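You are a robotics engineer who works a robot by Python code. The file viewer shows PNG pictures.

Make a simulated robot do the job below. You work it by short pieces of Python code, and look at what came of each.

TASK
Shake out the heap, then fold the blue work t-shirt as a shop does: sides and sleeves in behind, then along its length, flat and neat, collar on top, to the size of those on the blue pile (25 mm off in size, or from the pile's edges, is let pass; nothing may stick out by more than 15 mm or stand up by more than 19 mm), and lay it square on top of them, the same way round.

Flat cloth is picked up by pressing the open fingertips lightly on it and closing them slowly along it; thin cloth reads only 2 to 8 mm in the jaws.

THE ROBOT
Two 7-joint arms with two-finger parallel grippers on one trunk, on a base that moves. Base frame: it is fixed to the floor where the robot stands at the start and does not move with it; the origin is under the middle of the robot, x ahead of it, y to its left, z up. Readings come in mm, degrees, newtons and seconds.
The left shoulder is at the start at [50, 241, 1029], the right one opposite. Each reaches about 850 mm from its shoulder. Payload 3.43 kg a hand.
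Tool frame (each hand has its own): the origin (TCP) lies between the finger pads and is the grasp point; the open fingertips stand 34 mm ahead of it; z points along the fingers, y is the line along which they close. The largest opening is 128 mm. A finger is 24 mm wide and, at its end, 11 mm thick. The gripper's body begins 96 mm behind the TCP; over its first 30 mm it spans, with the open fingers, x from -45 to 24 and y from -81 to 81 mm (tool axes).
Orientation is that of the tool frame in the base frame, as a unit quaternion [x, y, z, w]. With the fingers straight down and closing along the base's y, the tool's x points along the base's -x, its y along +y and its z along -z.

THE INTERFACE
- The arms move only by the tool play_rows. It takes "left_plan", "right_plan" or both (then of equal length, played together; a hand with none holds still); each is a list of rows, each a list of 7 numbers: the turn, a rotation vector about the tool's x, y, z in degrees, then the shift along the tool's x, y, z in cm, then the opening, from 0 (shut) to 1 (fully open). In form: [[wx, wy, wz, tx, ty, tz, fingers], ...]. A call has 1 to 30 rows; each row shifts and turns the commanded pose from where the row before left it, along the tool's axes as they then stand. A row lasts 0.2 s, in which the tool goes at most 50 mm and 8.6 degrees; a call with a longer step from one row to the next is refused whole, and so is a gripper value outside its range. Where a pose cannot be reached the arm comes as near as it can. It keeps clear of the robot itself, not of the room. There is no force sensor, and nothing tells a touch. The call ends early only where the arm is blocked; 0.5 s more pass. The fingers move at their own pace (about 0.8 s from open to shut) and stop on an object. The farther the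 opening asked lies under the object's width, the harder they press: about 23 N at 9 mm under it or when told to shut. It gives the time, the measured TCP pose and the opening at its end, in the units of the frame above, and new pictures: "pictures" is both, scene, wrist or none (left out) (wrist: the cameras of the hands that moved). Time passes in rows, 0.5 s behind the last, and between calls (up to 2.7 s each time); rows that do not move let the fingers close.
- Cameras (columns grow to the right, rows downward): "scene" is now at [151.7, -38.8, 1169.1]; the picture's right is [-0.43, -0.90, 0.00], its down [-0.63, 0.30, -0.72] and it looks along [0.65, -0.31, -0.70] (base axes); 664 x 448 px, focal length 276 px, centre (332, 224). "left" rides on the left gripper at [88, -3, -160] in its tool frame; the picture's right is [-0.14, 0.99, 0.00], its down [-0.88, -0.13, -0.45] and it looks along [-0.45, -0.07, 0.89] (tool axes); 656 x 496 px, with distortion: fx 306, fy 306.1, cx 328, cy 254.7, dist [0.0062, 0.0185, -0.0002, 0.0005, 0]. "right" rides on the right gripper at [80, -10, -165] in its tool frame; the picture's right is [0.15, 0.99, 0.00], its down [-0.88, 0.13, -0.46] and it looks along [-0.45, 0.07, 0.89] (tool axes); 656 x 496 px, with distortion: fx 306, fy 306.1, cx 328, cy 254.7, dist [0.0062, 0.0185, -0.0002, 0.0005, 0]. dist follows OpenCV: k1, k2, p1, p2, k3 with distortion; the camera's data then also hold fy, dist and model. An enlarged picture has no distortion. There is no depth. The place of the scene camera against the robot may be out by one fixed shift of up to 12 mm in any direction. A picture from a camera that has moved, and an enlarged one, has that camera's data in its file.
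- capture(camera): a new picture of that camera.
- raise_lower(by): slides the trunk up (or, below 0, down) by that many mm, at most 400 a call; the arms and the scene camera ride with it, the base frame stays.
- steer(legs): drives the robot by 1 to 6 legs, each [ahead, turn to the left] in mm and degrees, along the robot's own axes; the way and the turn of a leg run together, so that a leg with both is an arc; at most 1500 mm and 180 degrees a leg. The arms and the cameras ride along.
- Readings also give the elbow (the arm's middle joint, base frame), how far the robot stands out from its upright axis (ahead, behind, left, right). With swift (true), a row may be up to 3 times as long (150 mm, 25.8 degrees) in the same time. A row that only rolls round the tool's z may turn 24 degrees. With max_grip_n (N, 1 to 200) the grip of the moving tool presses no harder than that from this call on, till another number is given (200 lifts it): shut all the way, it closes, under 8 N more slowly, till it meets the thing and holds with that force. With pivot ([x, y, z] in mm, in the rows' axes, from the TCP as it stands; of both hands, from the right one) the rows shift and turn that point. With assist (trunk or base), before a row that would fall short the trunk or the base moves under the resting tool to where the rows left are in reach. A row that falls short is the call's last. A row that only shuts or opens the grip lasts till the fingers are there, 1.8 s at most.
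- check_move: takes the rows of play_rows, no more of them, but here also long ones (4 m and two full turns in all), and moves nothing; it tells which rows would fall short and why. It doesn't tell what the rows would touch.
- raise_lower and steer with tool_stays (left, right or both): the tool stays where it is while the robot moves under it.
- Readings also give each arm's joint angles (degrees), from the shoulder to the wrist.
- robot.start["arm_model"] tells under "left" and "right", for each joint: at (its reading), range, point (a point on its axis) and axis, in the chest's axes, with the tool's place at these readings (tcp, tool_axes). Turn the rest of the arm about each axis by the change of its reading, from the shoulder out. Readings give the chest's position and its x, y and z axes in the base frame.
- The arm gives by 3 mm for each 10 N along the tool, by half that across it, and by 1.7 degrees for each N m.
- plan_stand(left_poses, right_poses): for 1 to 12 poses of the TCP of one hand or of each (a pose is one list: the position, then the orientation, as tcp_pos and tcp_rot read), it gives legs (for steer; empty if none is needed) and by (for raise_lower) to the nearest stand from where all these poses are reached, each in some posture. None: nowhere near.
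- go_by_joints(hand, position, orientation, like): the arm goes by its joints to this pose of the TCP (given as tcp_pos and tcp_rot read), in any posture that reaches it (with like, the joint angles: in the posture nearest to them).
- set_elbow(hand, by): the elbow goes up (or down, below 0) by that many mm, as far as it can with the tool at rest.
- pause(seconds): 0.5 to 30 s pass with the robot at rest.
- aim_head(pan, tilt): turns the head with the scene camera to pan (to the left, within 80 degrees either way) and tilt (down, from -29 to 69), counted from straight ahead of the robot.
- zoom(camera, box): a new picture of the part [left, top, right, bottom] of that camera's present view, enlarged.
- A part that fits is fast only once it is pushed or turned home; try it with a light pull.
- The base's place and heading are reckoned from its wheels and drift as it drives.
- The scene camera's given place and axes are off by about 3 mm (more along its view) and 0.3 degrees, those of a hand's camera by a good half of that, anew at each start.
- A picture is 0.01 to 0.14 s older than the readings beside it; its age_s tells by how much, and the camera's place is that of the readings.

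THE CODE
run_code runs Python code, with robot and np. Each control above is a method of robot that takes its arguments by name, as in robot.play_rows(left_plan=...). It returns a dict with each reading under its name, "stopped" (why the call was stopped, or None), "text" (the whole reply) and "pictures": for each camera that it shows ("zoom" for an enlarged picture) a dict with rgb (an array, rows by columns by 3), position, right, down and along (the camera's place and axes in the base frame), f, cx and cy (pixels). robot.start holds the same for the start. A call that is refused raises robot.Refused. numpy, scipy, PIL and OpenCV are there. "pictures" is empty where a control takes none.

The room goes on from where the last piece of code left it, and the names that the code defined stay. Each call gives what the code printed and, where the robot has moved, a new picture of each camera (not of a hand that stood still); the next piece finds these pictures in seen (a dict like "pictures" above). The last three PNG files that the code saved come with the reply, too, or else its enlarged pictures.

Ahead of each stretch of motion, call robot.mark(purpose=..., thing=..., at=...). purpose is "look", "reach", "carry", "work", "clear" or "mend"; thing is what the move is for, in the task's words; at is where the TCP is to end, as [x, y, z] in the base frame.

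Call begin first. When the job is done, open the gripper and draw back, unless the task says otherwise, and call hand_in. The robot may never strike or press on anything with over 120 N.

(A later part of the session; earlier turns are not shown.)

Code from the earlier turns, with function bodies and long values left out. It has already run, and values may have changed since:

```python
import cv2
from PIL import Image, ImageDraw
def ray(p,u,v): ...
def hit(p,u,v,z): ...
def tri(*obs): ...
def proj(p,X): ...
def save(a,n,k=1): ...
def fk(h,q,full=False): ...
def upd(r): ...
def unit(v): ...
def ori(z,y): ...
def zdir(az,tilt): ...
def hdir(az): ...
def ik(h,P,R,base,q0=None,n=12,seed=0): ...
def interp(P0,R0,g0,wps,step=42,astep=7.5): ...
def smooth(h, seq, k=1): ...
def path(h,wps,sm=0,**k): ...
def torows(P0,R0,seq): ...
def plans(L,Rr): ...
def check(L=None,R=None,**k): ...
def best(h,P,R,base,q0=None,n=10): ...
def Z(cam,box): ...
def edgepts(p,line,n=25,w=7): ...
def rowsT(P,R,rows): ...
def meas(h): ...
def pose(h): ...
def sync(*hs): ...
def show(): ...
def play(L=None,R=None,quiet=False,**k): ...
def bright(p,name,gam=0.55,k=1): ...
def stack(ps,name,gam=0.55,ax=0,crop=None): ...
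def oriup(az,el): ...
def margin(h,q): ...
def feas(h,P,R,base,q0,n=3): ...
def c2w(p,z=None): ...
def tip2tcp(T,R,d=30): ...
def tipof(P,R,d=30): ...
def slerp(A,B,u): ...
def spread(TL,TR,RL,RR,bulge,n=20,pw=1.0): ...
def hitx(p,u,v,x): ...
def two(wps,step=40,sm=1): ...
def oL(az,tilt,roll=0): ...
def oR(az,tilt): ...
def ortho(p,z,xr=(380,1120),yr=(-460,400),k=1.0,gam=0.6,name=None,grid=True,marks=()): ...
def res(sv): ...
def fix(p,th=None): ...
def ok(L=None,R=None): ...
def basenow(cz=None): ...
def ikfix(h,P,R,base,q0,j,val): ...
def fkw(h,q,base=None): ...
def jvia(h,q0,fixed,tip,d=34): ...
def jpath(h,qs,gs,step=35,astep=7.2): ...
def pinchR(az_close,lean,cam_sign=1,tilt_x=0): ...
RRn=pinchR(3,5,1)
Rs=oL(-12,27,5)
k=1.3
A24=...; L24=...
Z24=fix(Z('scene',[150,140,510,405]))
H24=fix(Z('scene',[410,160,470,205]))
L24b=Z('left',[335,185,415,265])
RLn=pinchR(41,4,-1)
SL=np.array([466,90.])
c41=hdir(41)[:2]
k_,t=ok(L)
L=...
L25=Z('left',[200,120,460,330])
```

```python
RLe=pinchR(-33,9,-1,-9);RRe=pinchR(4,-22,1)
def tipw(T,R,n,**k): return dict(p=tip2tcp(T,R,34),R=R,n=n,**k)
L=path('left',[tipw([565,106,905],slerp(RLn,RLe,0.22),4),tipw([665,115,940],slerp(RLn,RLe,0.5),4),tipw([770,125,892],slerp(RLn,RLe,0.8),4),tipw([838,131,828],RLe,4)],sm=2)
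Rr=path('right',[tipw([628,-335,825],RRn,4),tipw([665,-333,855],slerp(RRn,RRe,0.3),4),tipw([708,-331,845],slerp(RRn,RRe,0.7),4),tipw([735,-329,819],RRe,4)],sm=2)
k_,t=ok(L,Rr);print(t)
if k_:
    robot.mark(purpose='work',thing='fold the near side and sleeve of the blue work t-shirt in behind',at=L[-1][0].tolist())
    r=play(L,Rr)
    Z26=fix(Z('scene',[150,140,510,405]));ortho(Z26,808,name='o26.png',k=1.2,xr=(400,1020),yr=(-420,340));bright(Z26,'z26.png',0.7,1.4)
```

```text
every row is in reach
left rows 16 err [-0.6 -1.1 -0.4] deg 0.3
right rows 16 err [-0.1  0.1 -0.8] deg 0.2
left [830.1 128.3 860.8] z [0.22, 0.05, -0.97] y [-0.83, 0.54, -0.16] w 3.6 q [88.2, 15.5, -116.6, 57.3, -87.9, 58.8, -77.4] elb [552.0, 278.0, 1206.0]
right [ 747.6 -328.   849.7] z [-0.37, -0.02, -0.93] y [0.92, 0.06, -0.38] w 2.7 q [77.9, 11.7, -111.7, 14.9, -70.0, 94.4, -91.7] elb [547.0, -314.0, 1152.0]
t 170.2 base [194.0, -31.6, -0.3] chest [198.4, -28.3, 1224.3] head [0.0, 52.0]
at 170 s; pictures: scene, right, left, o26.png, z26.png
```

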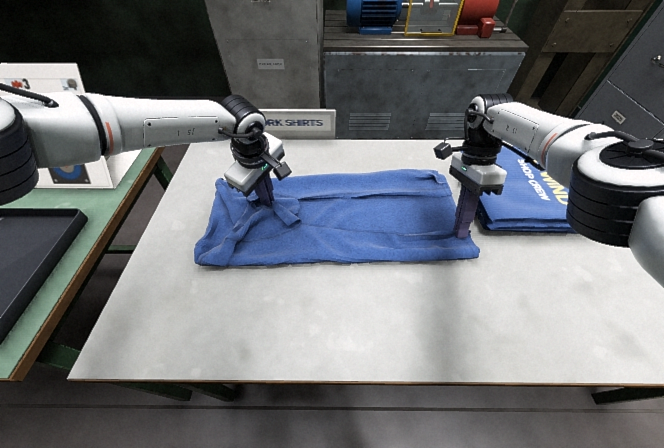

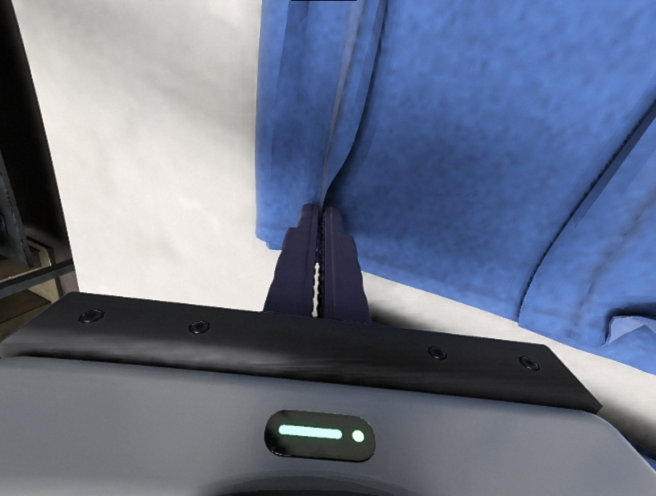

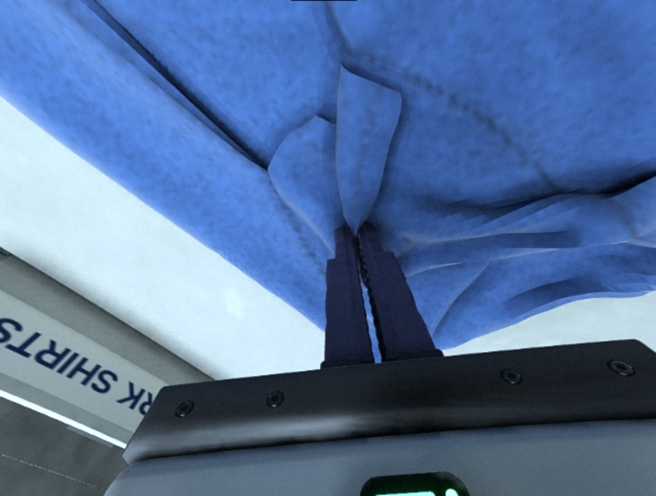

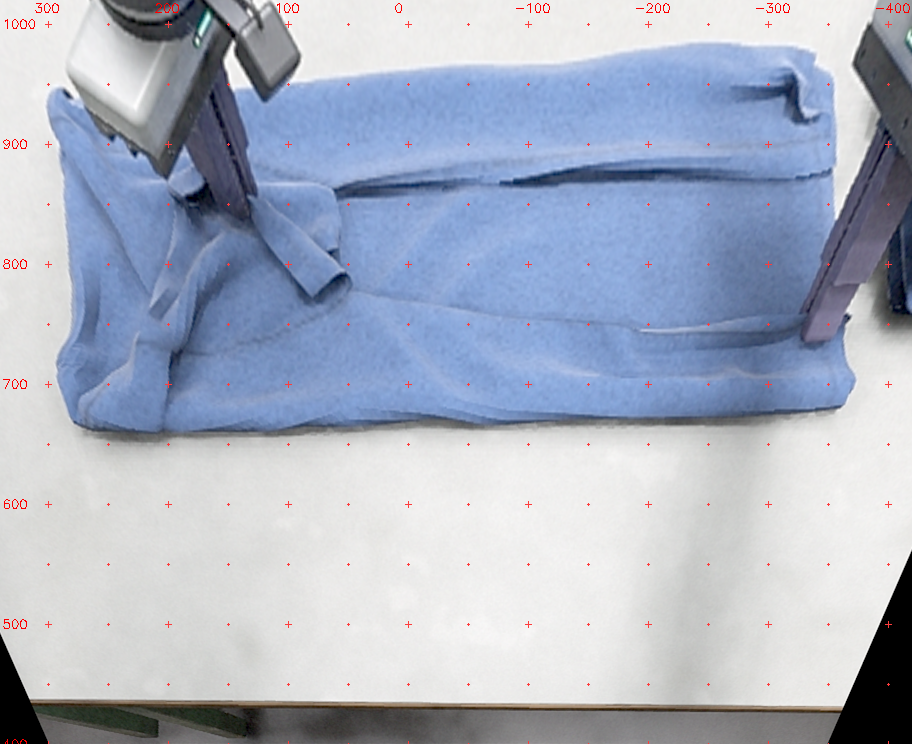

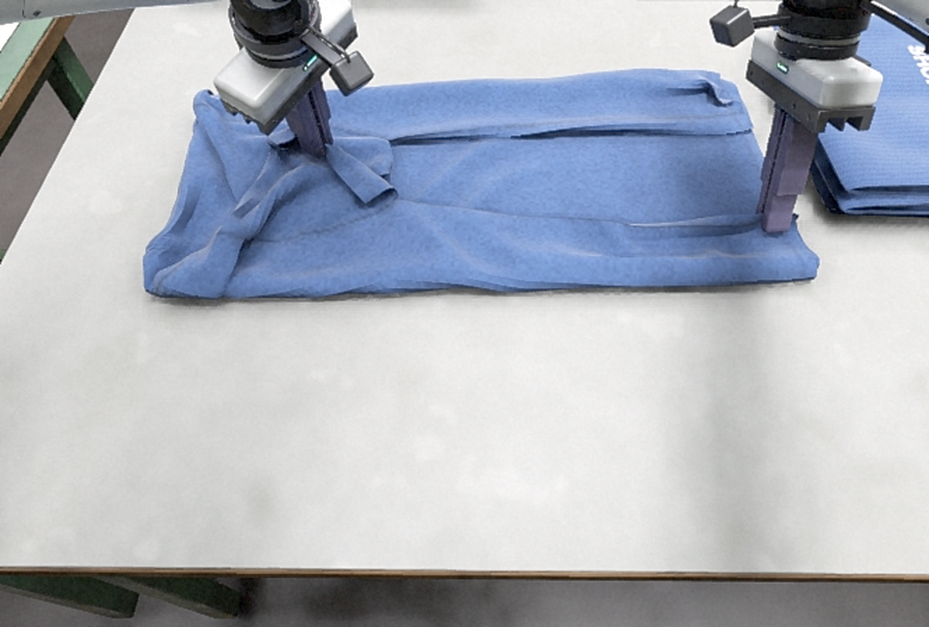

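```python
S26={k_:(fix(v) if k_=='scene' else dict(v)) for k_,v in seen.items()}
A26=fix(Z('scene',[185,170,335,275]));bright(A26,'a26.png',0.8,1.5)
L26=Z('left',[356,100,656,350]);bright(L26,'l26.png',0.8,1.3)
R26=Z('right',[200,60,440,290]);bright(R26,'r26.png',0.8,1.0)
```

```text
at 170 s; pictures: a26.png, l26.png, r26.png
```

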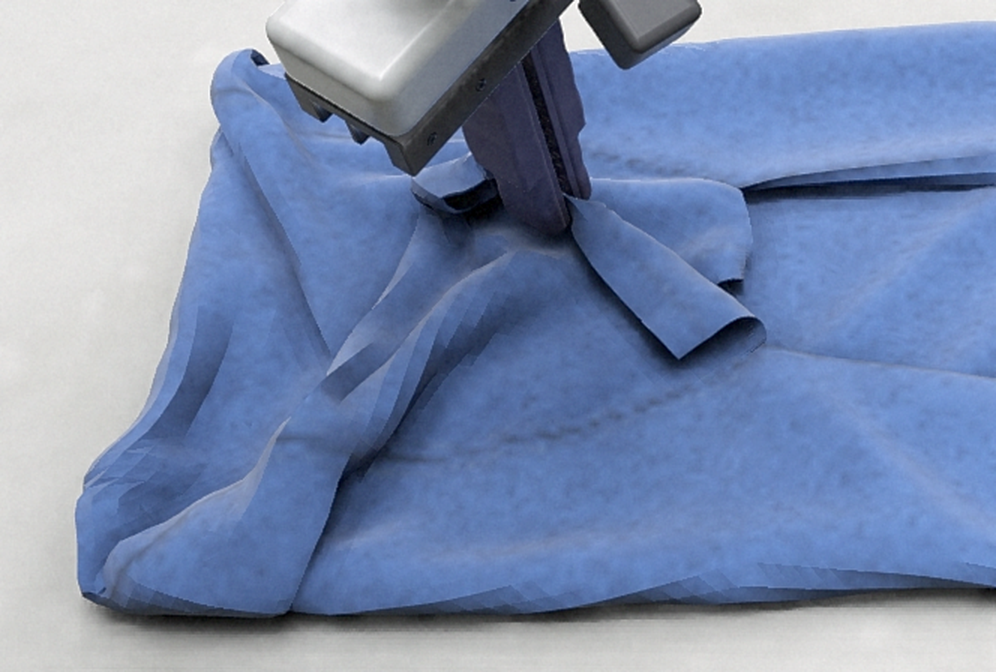

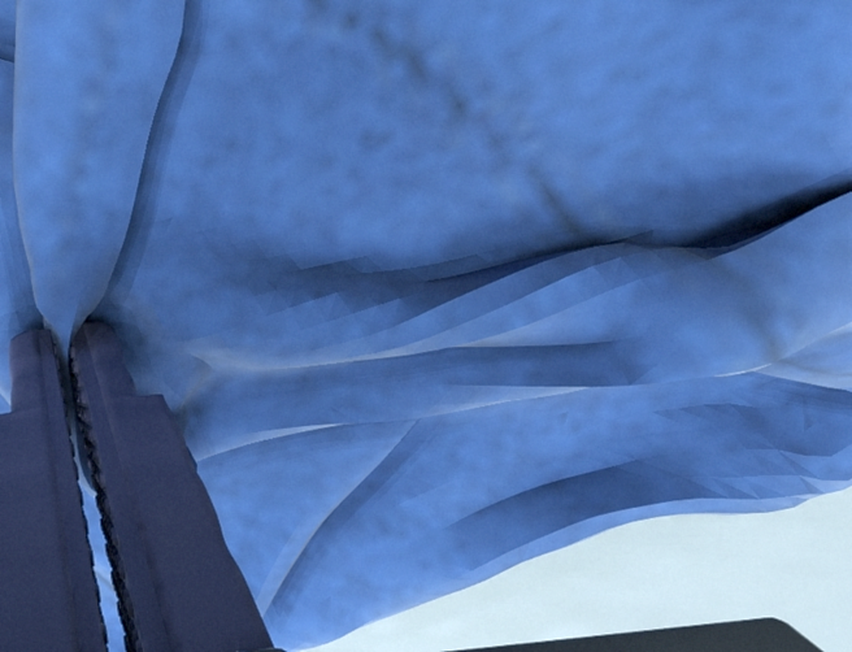

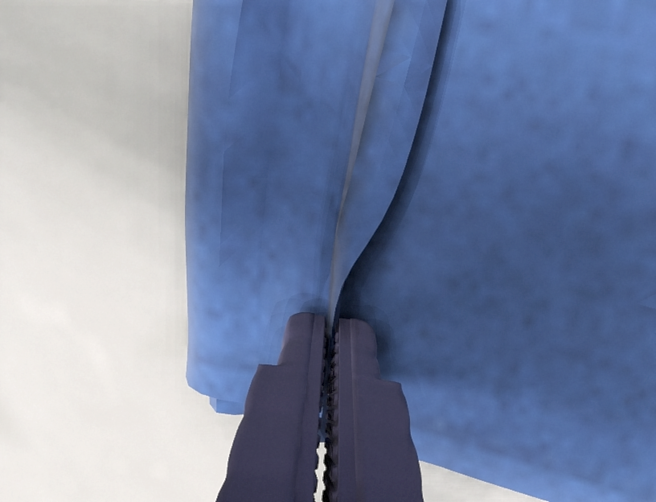

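```python
c33=hdir(-33);TLp=np.array([838,131,828.])
L=path('left',[tipw(TLp+[4,3,-2],RLe,2),tipw(TLp+[5,3,-2],RLe,1,g=26/128),tipw(TLp+[6,3,-1],RLe,2),tipw(TLp+[6,3,2]+42*c33,RLe,3),tipw(TLp+[0,10,60]+50*c33,RLe,2)],sm=1)
RRe2=pinchR(4,-12,1)
Rr=path('right',[tipw([747,-328,818],pinchR(4,-17,1),2),tipw([747,-328,819],pinchR(4,-17,1),1,g=22/128),tipw([748,-328,820],pinchR(4,-17,1),2),tipw([764,-330,832],RRe2,2),tipw([760,-335,890],pinchR(4,-5,1),3)],sm=1)
k_,t=ok(L,Rr);print(t)
if k_:
    robot.mark(purpose='clear',thing='near side of the blue work t-shirt',at=L[-1][0].tolist())
    r=play(L,Rr)
    Z27=fix(Z('scene',[170,150,500,290]));ortho(Z27,810,name='o27.png',k=1.3,xr=(600,1020),yr=(-420,340))
    A27=fix(Z('scene',[185,170,335,275]));bright(A27,'a27.png',0.8,1.5)
```

```text
every row is in reach
left rows 10 err [ 0.3 -0.8  0. ] deg 0.3
right rows 10 err [-0.1  0.3 -0.5] deg 0.3
left [872.9 111.4 921.2] z [0.21, 0.05, -0.98] y [-0.83, 0.54, -0.15] w 25.5 q [89.9, 6.6, -111.3, 38.3, -82.0, 67.9, -89.6] elb [559.0, 230.0, 1214.0]
right [ 762.9 -334.5  923.4] z [-0.08, -0.01, -1.0] y [0.99, 0.07, -0.08] w 21.8 q [95.7, 35.2, -114.7, 62.7, -74.1, 78.1, -70.3] elb [511.0, -434.0, 1240.0]
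t 172.8 base [194.0, -31.6, -0.3] chest [198.7, -28.1, 1221.7] head [0.0, 52.0]
at 173 s; pictures: scene, right, left, o27.png, a27.png
```

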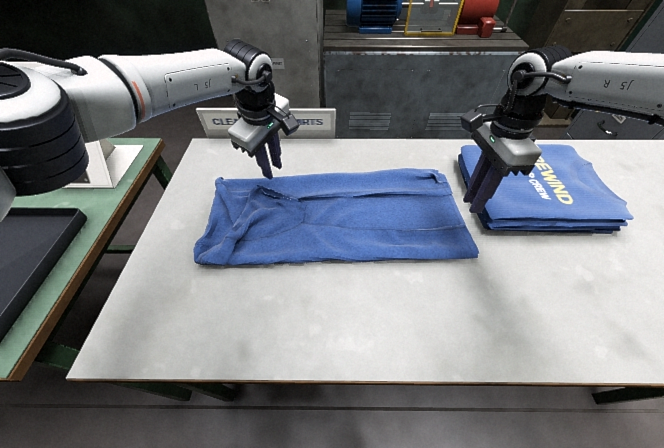

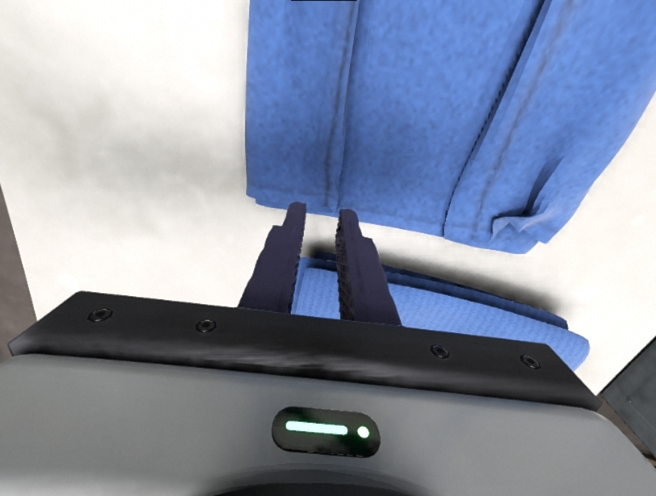

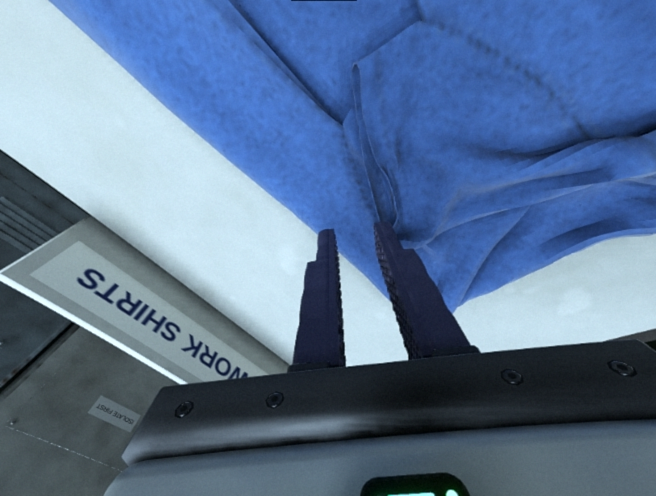

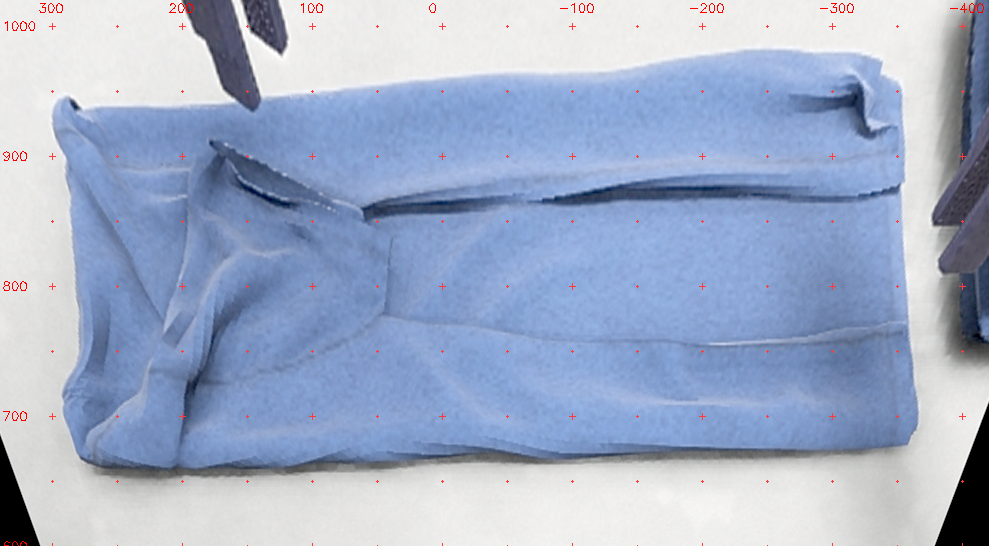

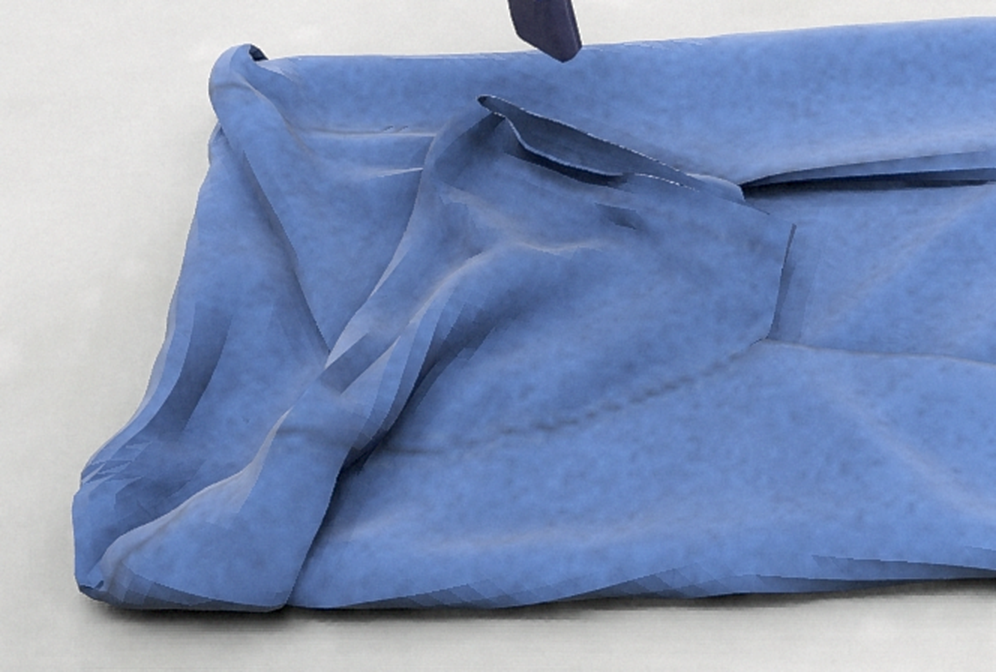

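```python
S27={k_:(fix(v) if k_=='scene' else dict(v)) for k_,v in seen.items()}
L27=Z('left',[320,40,656,320]);bright(L27,'l27.png',0.8,1.5)
R27=Z('right',[230,100,600,280]);bright(R27,'r27.png',0.8,1.5)
print(S27['left']['position'],S27['right']['position'])
```

```text
[ 797.8   24.8 1064.6] [ 764.8 -258.4 1086.1]
at 173 s; pictures: l27.png, r27.png
```

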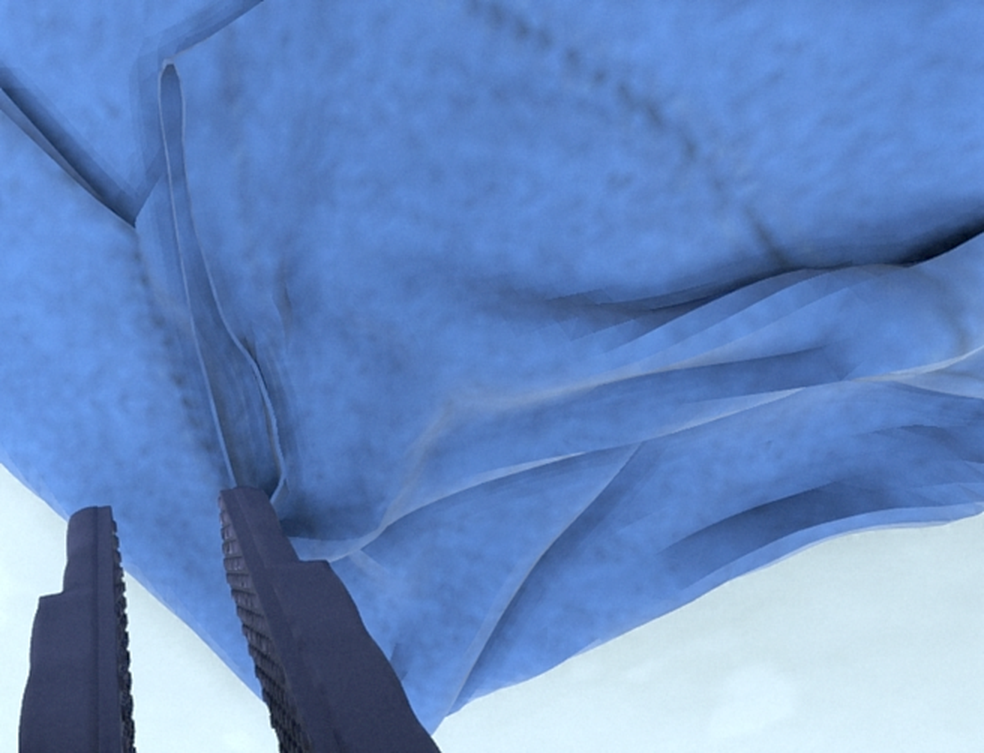

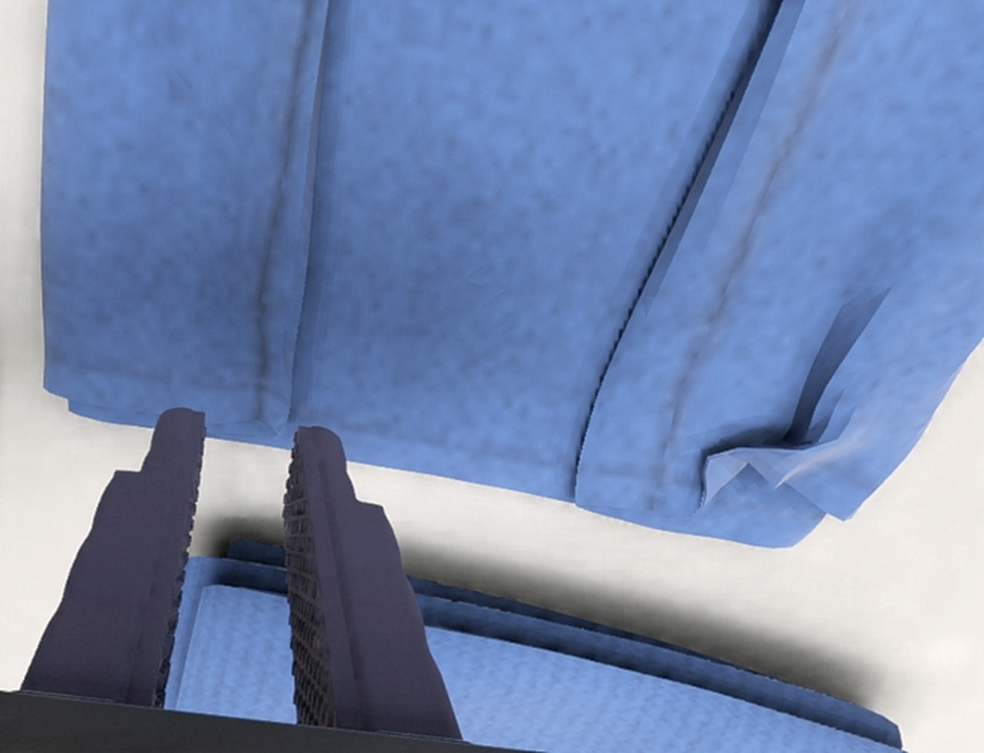

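```python
from scipy import ndimage as ndi
def warp(p,X,Y,z):
    uv,dz=proj(p,np.stack([X.ravel(),Y.ravel(),np.broadcast_to(z,X.shape).ravel()],1));uv=uv-0.5
    g=p.setdefault('_g',np.log(p['rgb'].astype(np.float32).mean(2)+8))
    u=uv[:,0].reshape(X.shape).astype(np.float32);v=uv[:,1].reshape(X.shape).astype(np.float32)
    m=(u>=0)&(v>=0)&(u<g.shape[1]-1)&(v<g.shape[0]-1)&(dz.reshape(X.shape)>0)
    return cv2.remap(g,u,v,cv2.INTER_LINEAR,borderMode=cv2.BORDER_REPLICATE),m
def hp(a,s1=0.8,s2=3.0): 
    d=cv2.GaussianBlur(a,(0,0),s1)-cv2.GaussianBlur(a,(0,0),s2);return np.tanh(d/0.015)
def sweep(pa,pb,xr,yr,zs,w=6,off=(0,0)):
    X,Y=np.meshgrid(np.arange(xr[1],xr[0],-1.),np.arange(yr[1],yr[0],-1.),indexing='ij');C=[]
    for z in zs:
        a,ma=warp(pa,X,Y,z);b,mb=warp(pb,X+off[0],Y+off[1],z);a=hp(a);b=hp(b);G=lambda t:cv2.GaussianBlur(t,(0,0),w)
        C.append(G(a*b)/np.sqrt(G(a*a)*G(b*b)+1e-6)*(ma&mb))
    return np.array(C),X,Y
def hmap(pa,pb,xr,yr,zs,name=None,w=6,z0=None,thr=0.35):
    ctr=np.array([np.mean(xr),np.mean(yr),np.mean(zs)]);e=(pa['position']-ctr)[:2]/(pa['position']-ctr)[2]-(pb['position']-ctr)[:2]/(pb['position']-ctr)[2];n=np.array([-e[1],e[0]])/np.linalg.norm(e)
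    sc=[(np.sort(sweep(pa,pb,xr,yr,zs[::2],w,n*t)[0].max(0).ravel())[-8000:].mean(),t) for t in np.arange(-9,9.1,1.5)];t=max(sc)[1]
    C,X,Y=sweep(pa,pb,xr,yr,zs,w,n*t);H=np.array(zs)[C.argmax(0)].astype(float);Q=C.max(0);H[Q<thr]=np.nan
    print('offset',t,'score %.2f'%max(sc)[0],'valid %.2f'%np.mean(Q>=thr))
    if name:
        lo,hi=z0 or (zs[0],zs[-1]);im=cv2.applyColorMap(np.clip(np.nan_to_num((H-lo)/(hi-lo))*255,0,255).astype(np.uint8),cv2.COLORMAP_TURBO)[:,:,::-1].copy();im[np.isnan(H)]=40
        K=2;im=cv2.resize(im,None,fx=K,fy=K,interpolation=cv2.INTER_NEAREST)
        for i in range(10,H.shape[0],25):
            for j in range(10,H.shape[1],25):
                if not np.isnan(H[i,j]): cv2.putText(im,'%d'%(H[i,j]-lo),(j*K-8,i*K+4),0,0.4,(255,255,255),1)
        for x in range(int(np.ceil(xr[0]/50)*50),xr[1],50): cv2.putText(im,str(x),(0,int((xr[1]-x)*K)+4),0,0.4,(255,0,255),1)
        for y in range(int(np.ceil(yr[0]/50)*50),yr[1],50): cv2.putText(im,str(y),(int((yr[1]-y)*K)-12,10),0,0.4,(255,0,255),1)
        Image.fromarray(im).save(name)
    return H,X,Y
H,X,Y=hmap(A27,L27,(660,940),(0,300),np.arange(798,860,1.),'hm.png',z0=(800,850))
k=1.5;print(tri((A27,505/k,120/k),(L27,283/k,487/k)),tri((A27,795/k,226/k),(L27,167/k,64/k)),tri((A27,280/k,427/k),(L27,970/k,347/k)),tri((A27,525/k,246/k),(L27,450/k,405/k)))
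```

```text
offset 4.5 score 0.79 valid 0.59
(array([864.9, 149.3, 838.8]), [6.4, 6.4]) (array([822.4,  34.1, 826.8]), [2.3, 2.3]) (array([709.5, 205. , 846.4]), [2.7, 2.7]) (array([810.3, 145. , 832.3]), [5.2, 5.2])
at 173 s; pictures: hm.png
```

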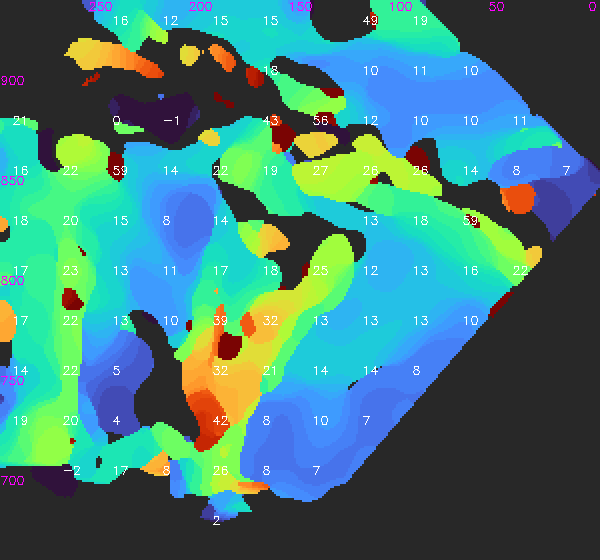

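```python
B27=fix(Z('scene',[355,160,495,270]));R27b=Z('right',[230,0,656,280])
H,X,Y=hmap(B27,R27b,(660,1000),(-380,-130),np.arange(795,845,1.),'hm.png',z0=(800,850))
ortho(R27b,808,xr=(640,1020),yr=(-420,-130),k=2,name='or.png',gam=0.8);ortho(B27,808,xr=(640,1020),yr=(-420,-130),k=2,name='os.png',gam=0.8);
```

```text
offset 1.5 score 0.90 valid 0.59
at 173 s; pictures: hm.png, or.png, os.png
```

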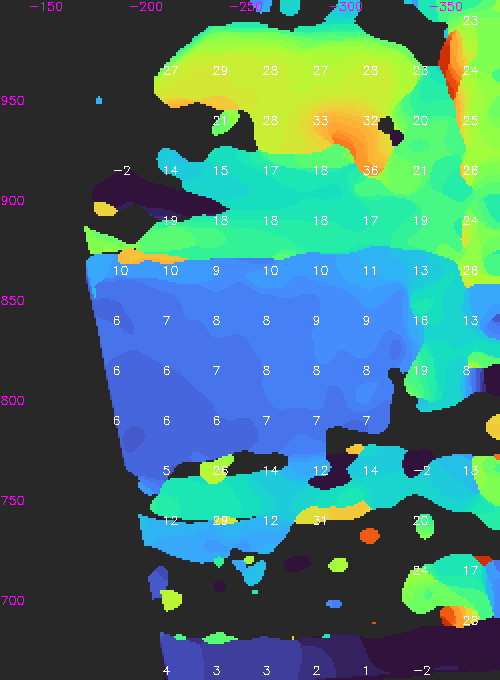

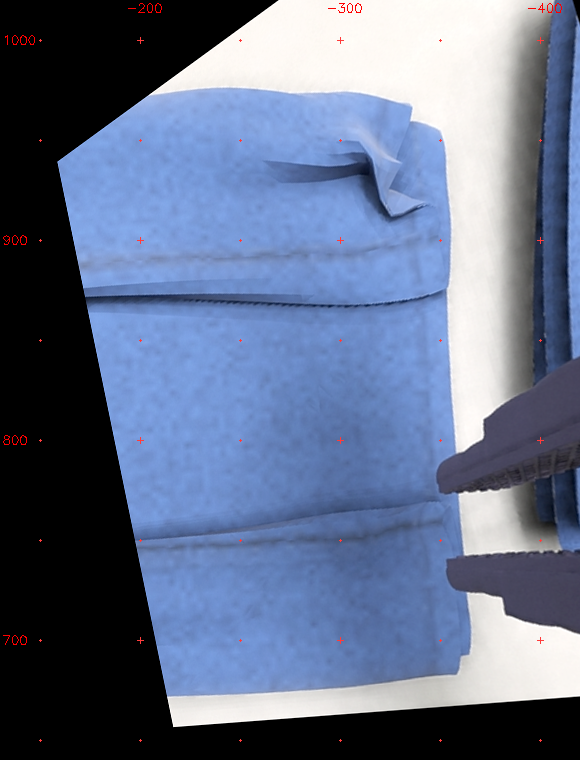

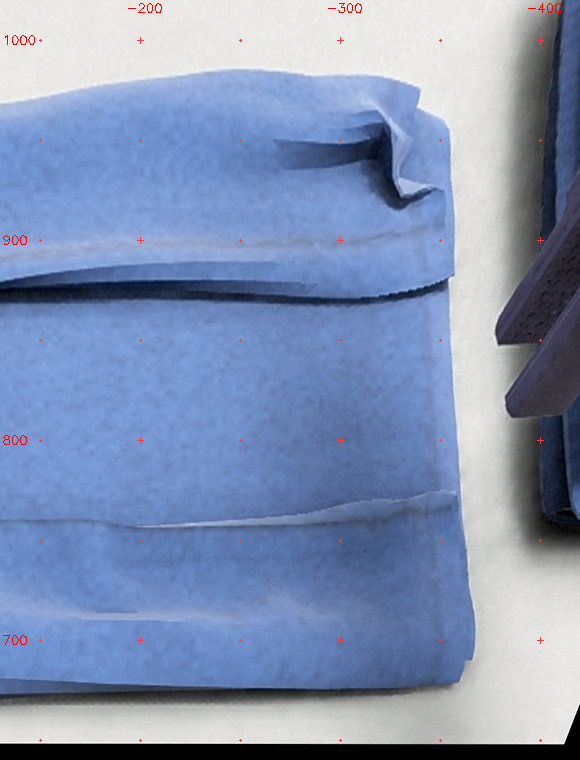

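```python
RS1=pinchR(-24,4,-1);RS2=oL(2,31,0)
L=path('left',[tipw([733,140,860],RS1,5,g=55/128),tipw([730,143,828],RS1,2),tipw([731,146,816],RS1,4),tipw([747,183,815],RS1,4),tipw([762,218,815],RS1,4),tipw([766,226,830],RS1,1),tipw([770,220,880],RS1,2)])
Rr=path('right',[tipw([945,-243,860],RS2,13,g=104/128),tipw([952,-243,826],RS2,2),tipw([952,-243,814.5],RS2,2),tipw([924,-245,814.5],RS2,4),tipw([915,-246,870],RS2,2)])
k_,t=ok(L,Rr);print(t,len(L),len(Rr))
if k_:
    robot.mark(purpose='work',thing='smooth the folded-in sides of the blue work t-shirt',at=L[-3][0].tolist())
    r=play(L,Rr)
    Z28=fix(Z('scene',[170,150,500,290]));ortho(Z28,810,name='o28.png',k=1.3,xr=(600,1020),yr=(-420,340))
    A28=fix(Z('scene',[185,170,335,275]));bright(A28,'a28.png',0.8,1.3)
```

```text
every row is in reach 22 23
left rows 23 err [ 0.5 -0.3 -0.3] deg 0.1
right rows 23 err [-0.6 -0.4 -0.9] deg 0.3
left [768.3 220.7 913.6] z [0.06, -0.03, -1.0] y [-0.91, 0.4, -0.07] w 55.4 q [96.2, 35.7, -115.0, 74.4, -79.7, 66.9, -77.8] elb [511.0, 379.0, 1243.0]
right [ 896.9 -247.   898.2] z [0.51, 0.02, -0.86] y [0.04, -1.0, -0.0] w 104.4 q [92.9, 24.8, -122.5, 62.7, -96.3, 39.2, 46.5] elb [537.0, -384.0, 1227.0]
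t 178.1 base [194.1, -31.6, -0.3] chest [198.6, -28.2, 1223.4] head [0.0, 52.0]
at 178 s; pictures: scene, right, left, o28.png, a28.png
```

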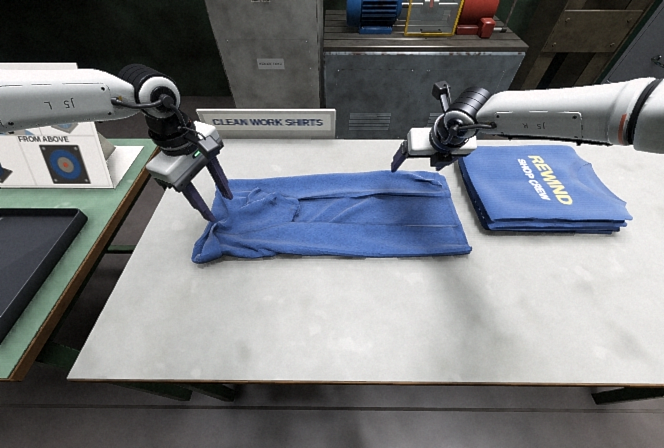

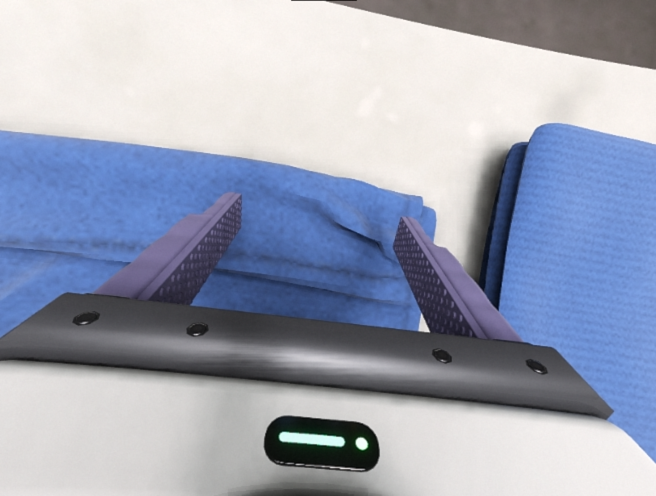

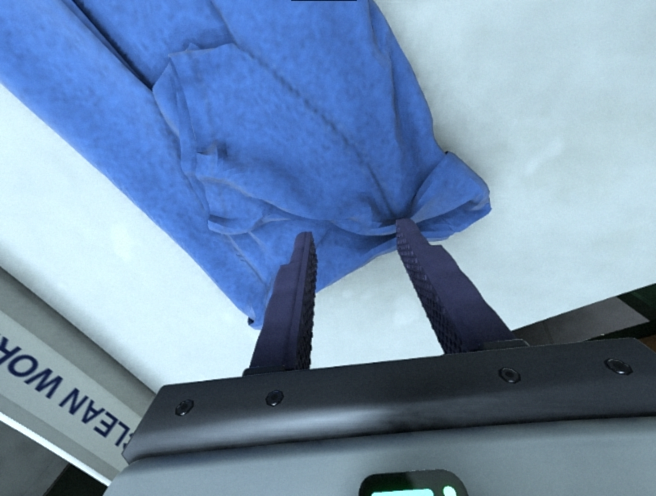

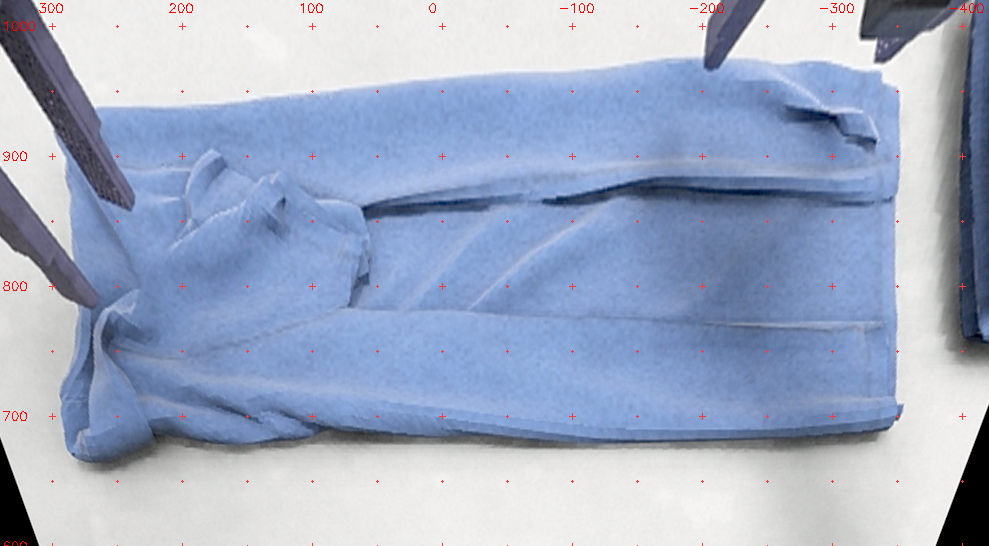

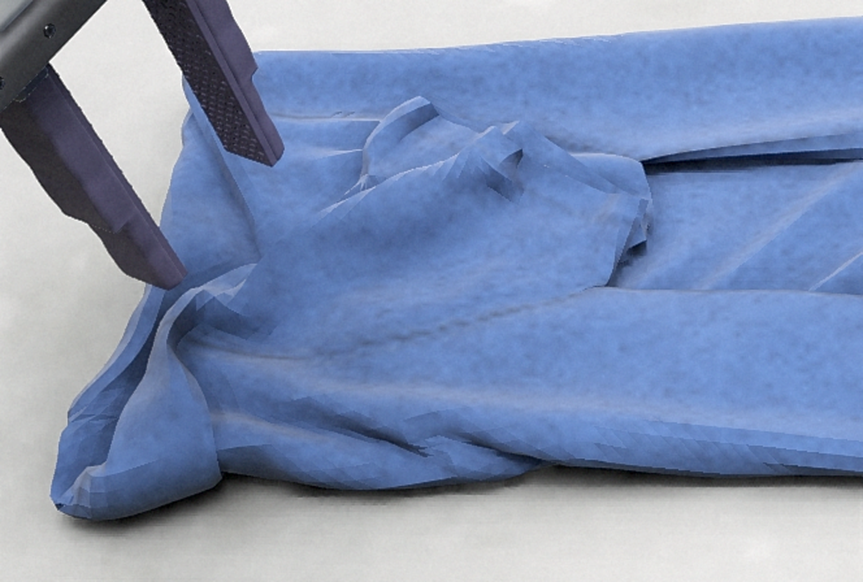

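```python
S28={k_:(fix(v) if k_=='scene' else dict(v)) for k_,v in seen.items()}
L28=Z('left',[120,10,520,340]);bright(L28,'l28.png',0.8,1.5)
H,X,Y=hmap(A28,L28,(640,950),(0,310),np.arange(798,875,1.),'hm.png',z0=(800,850))
C28=fix(Z('scene',[180,205,260,275]));bright(C28,'c28.png',0.7,1.3)
```

```text
offset 6.0 score 0.87 valid 0.64
at 178 s; pictures: l28.png, hm.png, c28.png
```

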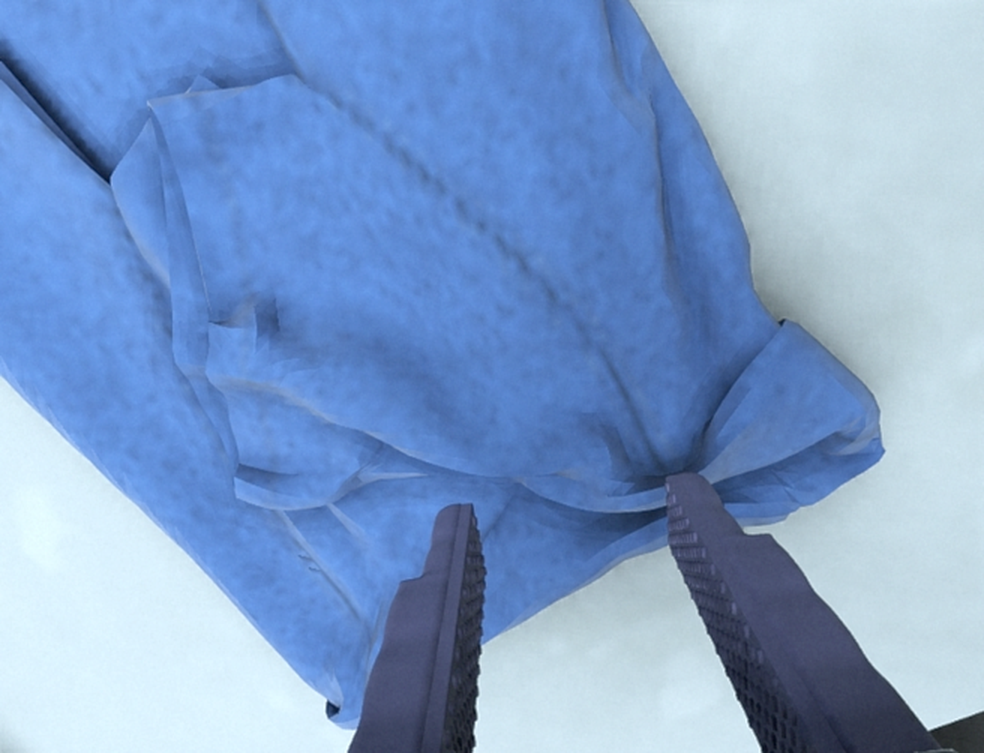

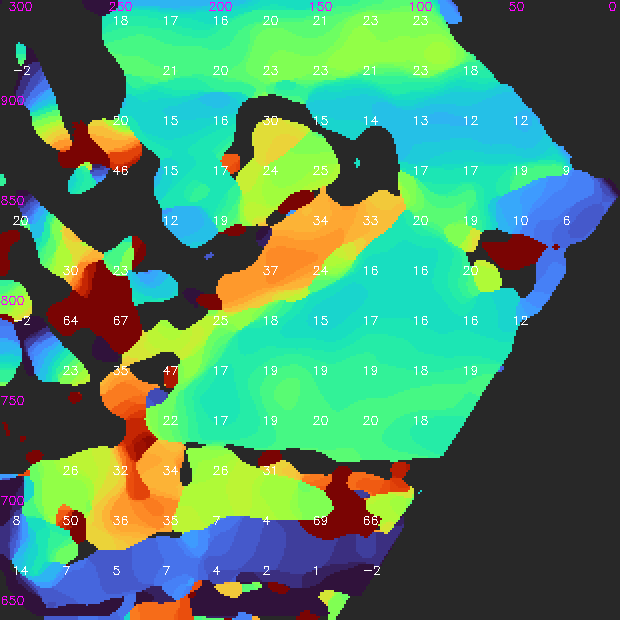

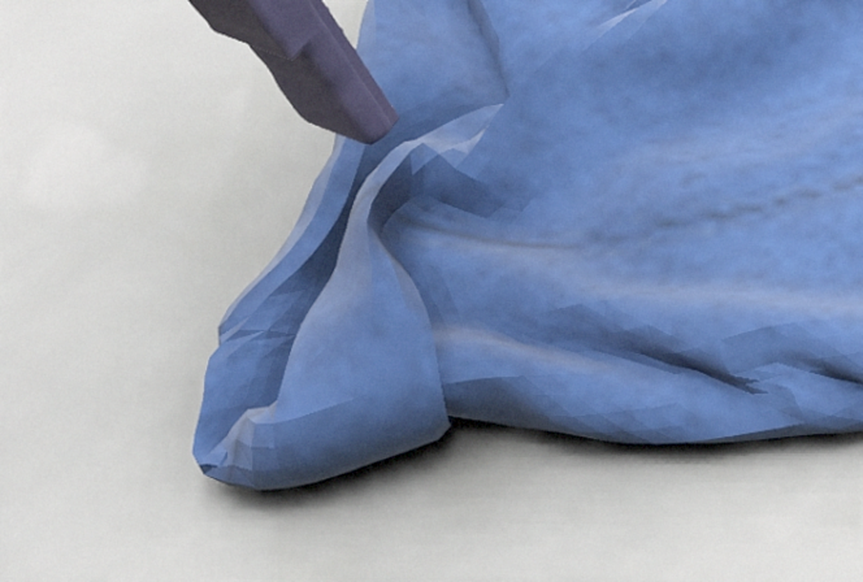

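```python
print('tip',tri((A28,420/1.3,97/1.3),(L28,236/1.5,497/1.5)),tri((A28,438/1.3,114/1.3),(L28,238/1.5,465/1.5)))
print('seam',tri((A28,364/1.3,152/1.3),(L28,325/1.5,503/1.5)),tri((A28,362/1.3,186/1.3),(L28,385/1.5,447/1.5)))
print('ridge end',tri((A28,520/1.3,122/1.3),(L28,208/1.5,322/1.5)))
T28=fix(Z('scene',[235,175,295,220]));bright(T28,'t28.png',0.7,1.3)
U28=Z('left',[170,120,310,260]);bright(U28,'u28.png',0.7,1.3)
Hs_=np.where(np.isnan(H),815,np.clip(H,800,850));ortho(L28,825,xr=(760,940),yr=(80,260),k=4,name='uo.png',gam=0.8);
```

```text
tip (array([883.7, 165.8, 833.6]), [2.8, 2.8]) (array([876.6, 156.9, 829.5]), [3.0, 3.0])
seam (array([863.2, 190.2, 817.8]), [5.0, 5.0]) (array([820.2, 179.3, 839.5]), [3.3, 3.3])
ridge end (array([839.4, 112.2, 857.2]), [1.8, 1.8])
at 178 s; pictures: t28.png, u28.png, uo.png
```

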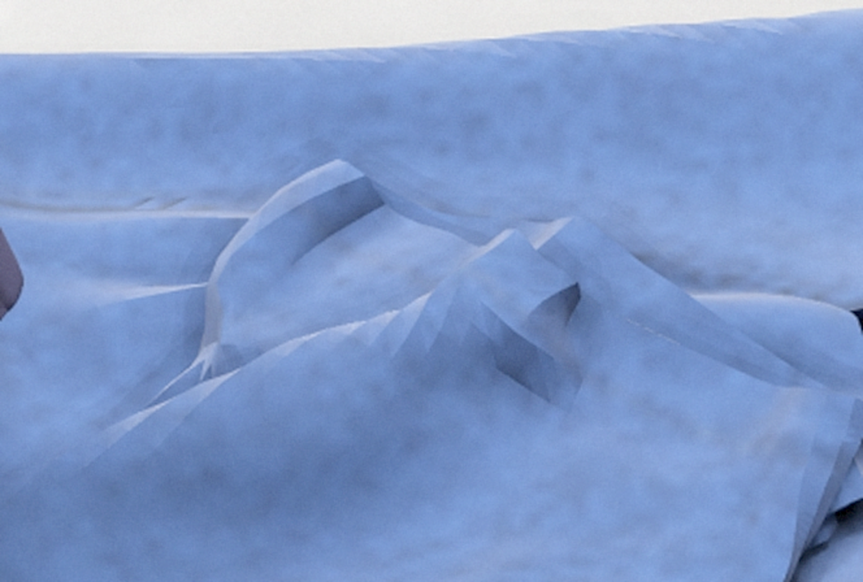

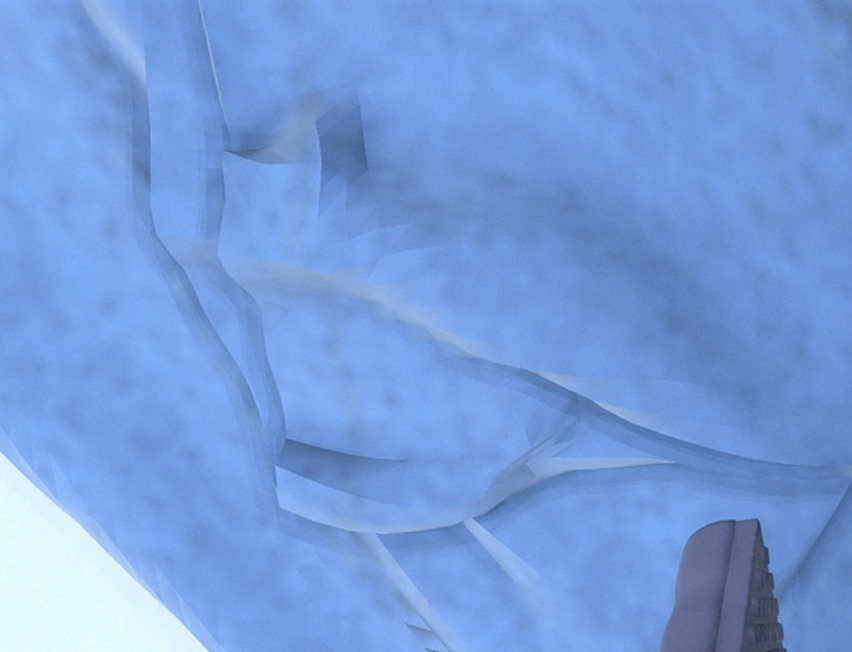

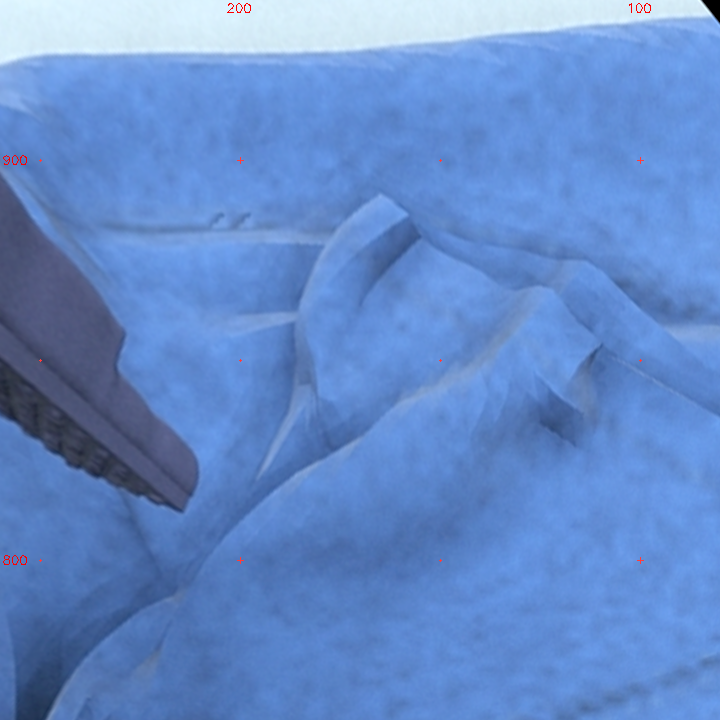

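```python
RT=pinchR(-25,0,-1);PT=np.array([871,162.])
Rhov=pinchR(93,6,-1,14)
print(Rhov.as_matrix().round(2))
L=path('left',[tipw([850,172,885],pinchR(-25,14,-1),5,g=48/128)])
Rr=path('right',[tipw([720,-300,890],Rhov,7,g=55/128)])
k_,t=ok(L,Rr);print(t)
if k_:
    robot.mark(purpose='mend',thing='re-lay the bunched near sleeve of the blue work t-shirt',at=tip2tcp([*PT,820],RT,34).tolist())
    r=play(L,Rr)
    r=upd(robot.steer(legs=[[42,-20]],tool_stays='both'));sync()
    L=path('left',[tipw([*PT,858],RT,3)])
    k_,t=ok(L);print(t)
    if k_: r=play(L)
    r=upd(robot.aim_head(pan=20,tilt=54))
    L29=Z('left',[200,110,460,320]);bright(L29,'l29.png',0.8,1.2)
```

```text
[[ 1.   0.1  0.2]
 [ 0.  -1.   0.1]
 [ 0.2 -0.1 -1. ]]
every row is in reach
left rows 7 err [ 0.3 -0.6 -0.2] deg 0.2
right rows 7 err [-0.5 -0.2 -1.1] deg 0.5
left [842.8 174.9 917.8] z [0.22, -0.1, -0.97] y [-0.88, 0.41, -0.24] w 47.6 q [92.5, 26.3, -111.9, 60.3, -79.3, 59.3, -82.5] elb [535.0, 334.0, 1229.0]
right [ 711.5 -304.1  921.7] z [0.24, 0.12, -0.96] y [0.05, -0.99, -0.11] w 54.6 q [105.2, 53.8, -124.2, 101.4, -91.1, 52.2, 44.6] elb [441.0, -510.0, 1265.0]
t 179.9 base [194.1, -31.6, -0.3] chest [198.5, -28.1, 1224.0] head [0.0, 52.0]
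every row is in reach
left rows 3 err [ 0.2 -0.4  0.6] deg 0.1
left [871.2 161.6 892.6] z [-0.0, -0.0, -1.0] y [-0.91, 0.42, 0.0] w 47.6 q [96.5, 52.0, -119.5, 74.0, -78.6, 68.1, -76.2] elb [643.0, 322.0, 1237.0]
right [ 710.4 -305.5  922.3] z [0.24, 0.11, -0.96] y [0.05, -0.99, -0.1] w 54.6 q [99.0, 26.9, -116.4, 89.9, -86.0, 53.3, 39.7] elb [426.0, -493.0, 1260.0]
t 184.6 base [238.8, -32.6, -20.3] chest [239.5, -35.3, 1223.8] head [0.0, 52.0]
at 186 s; pictures: scene, right, left, l29.png
```

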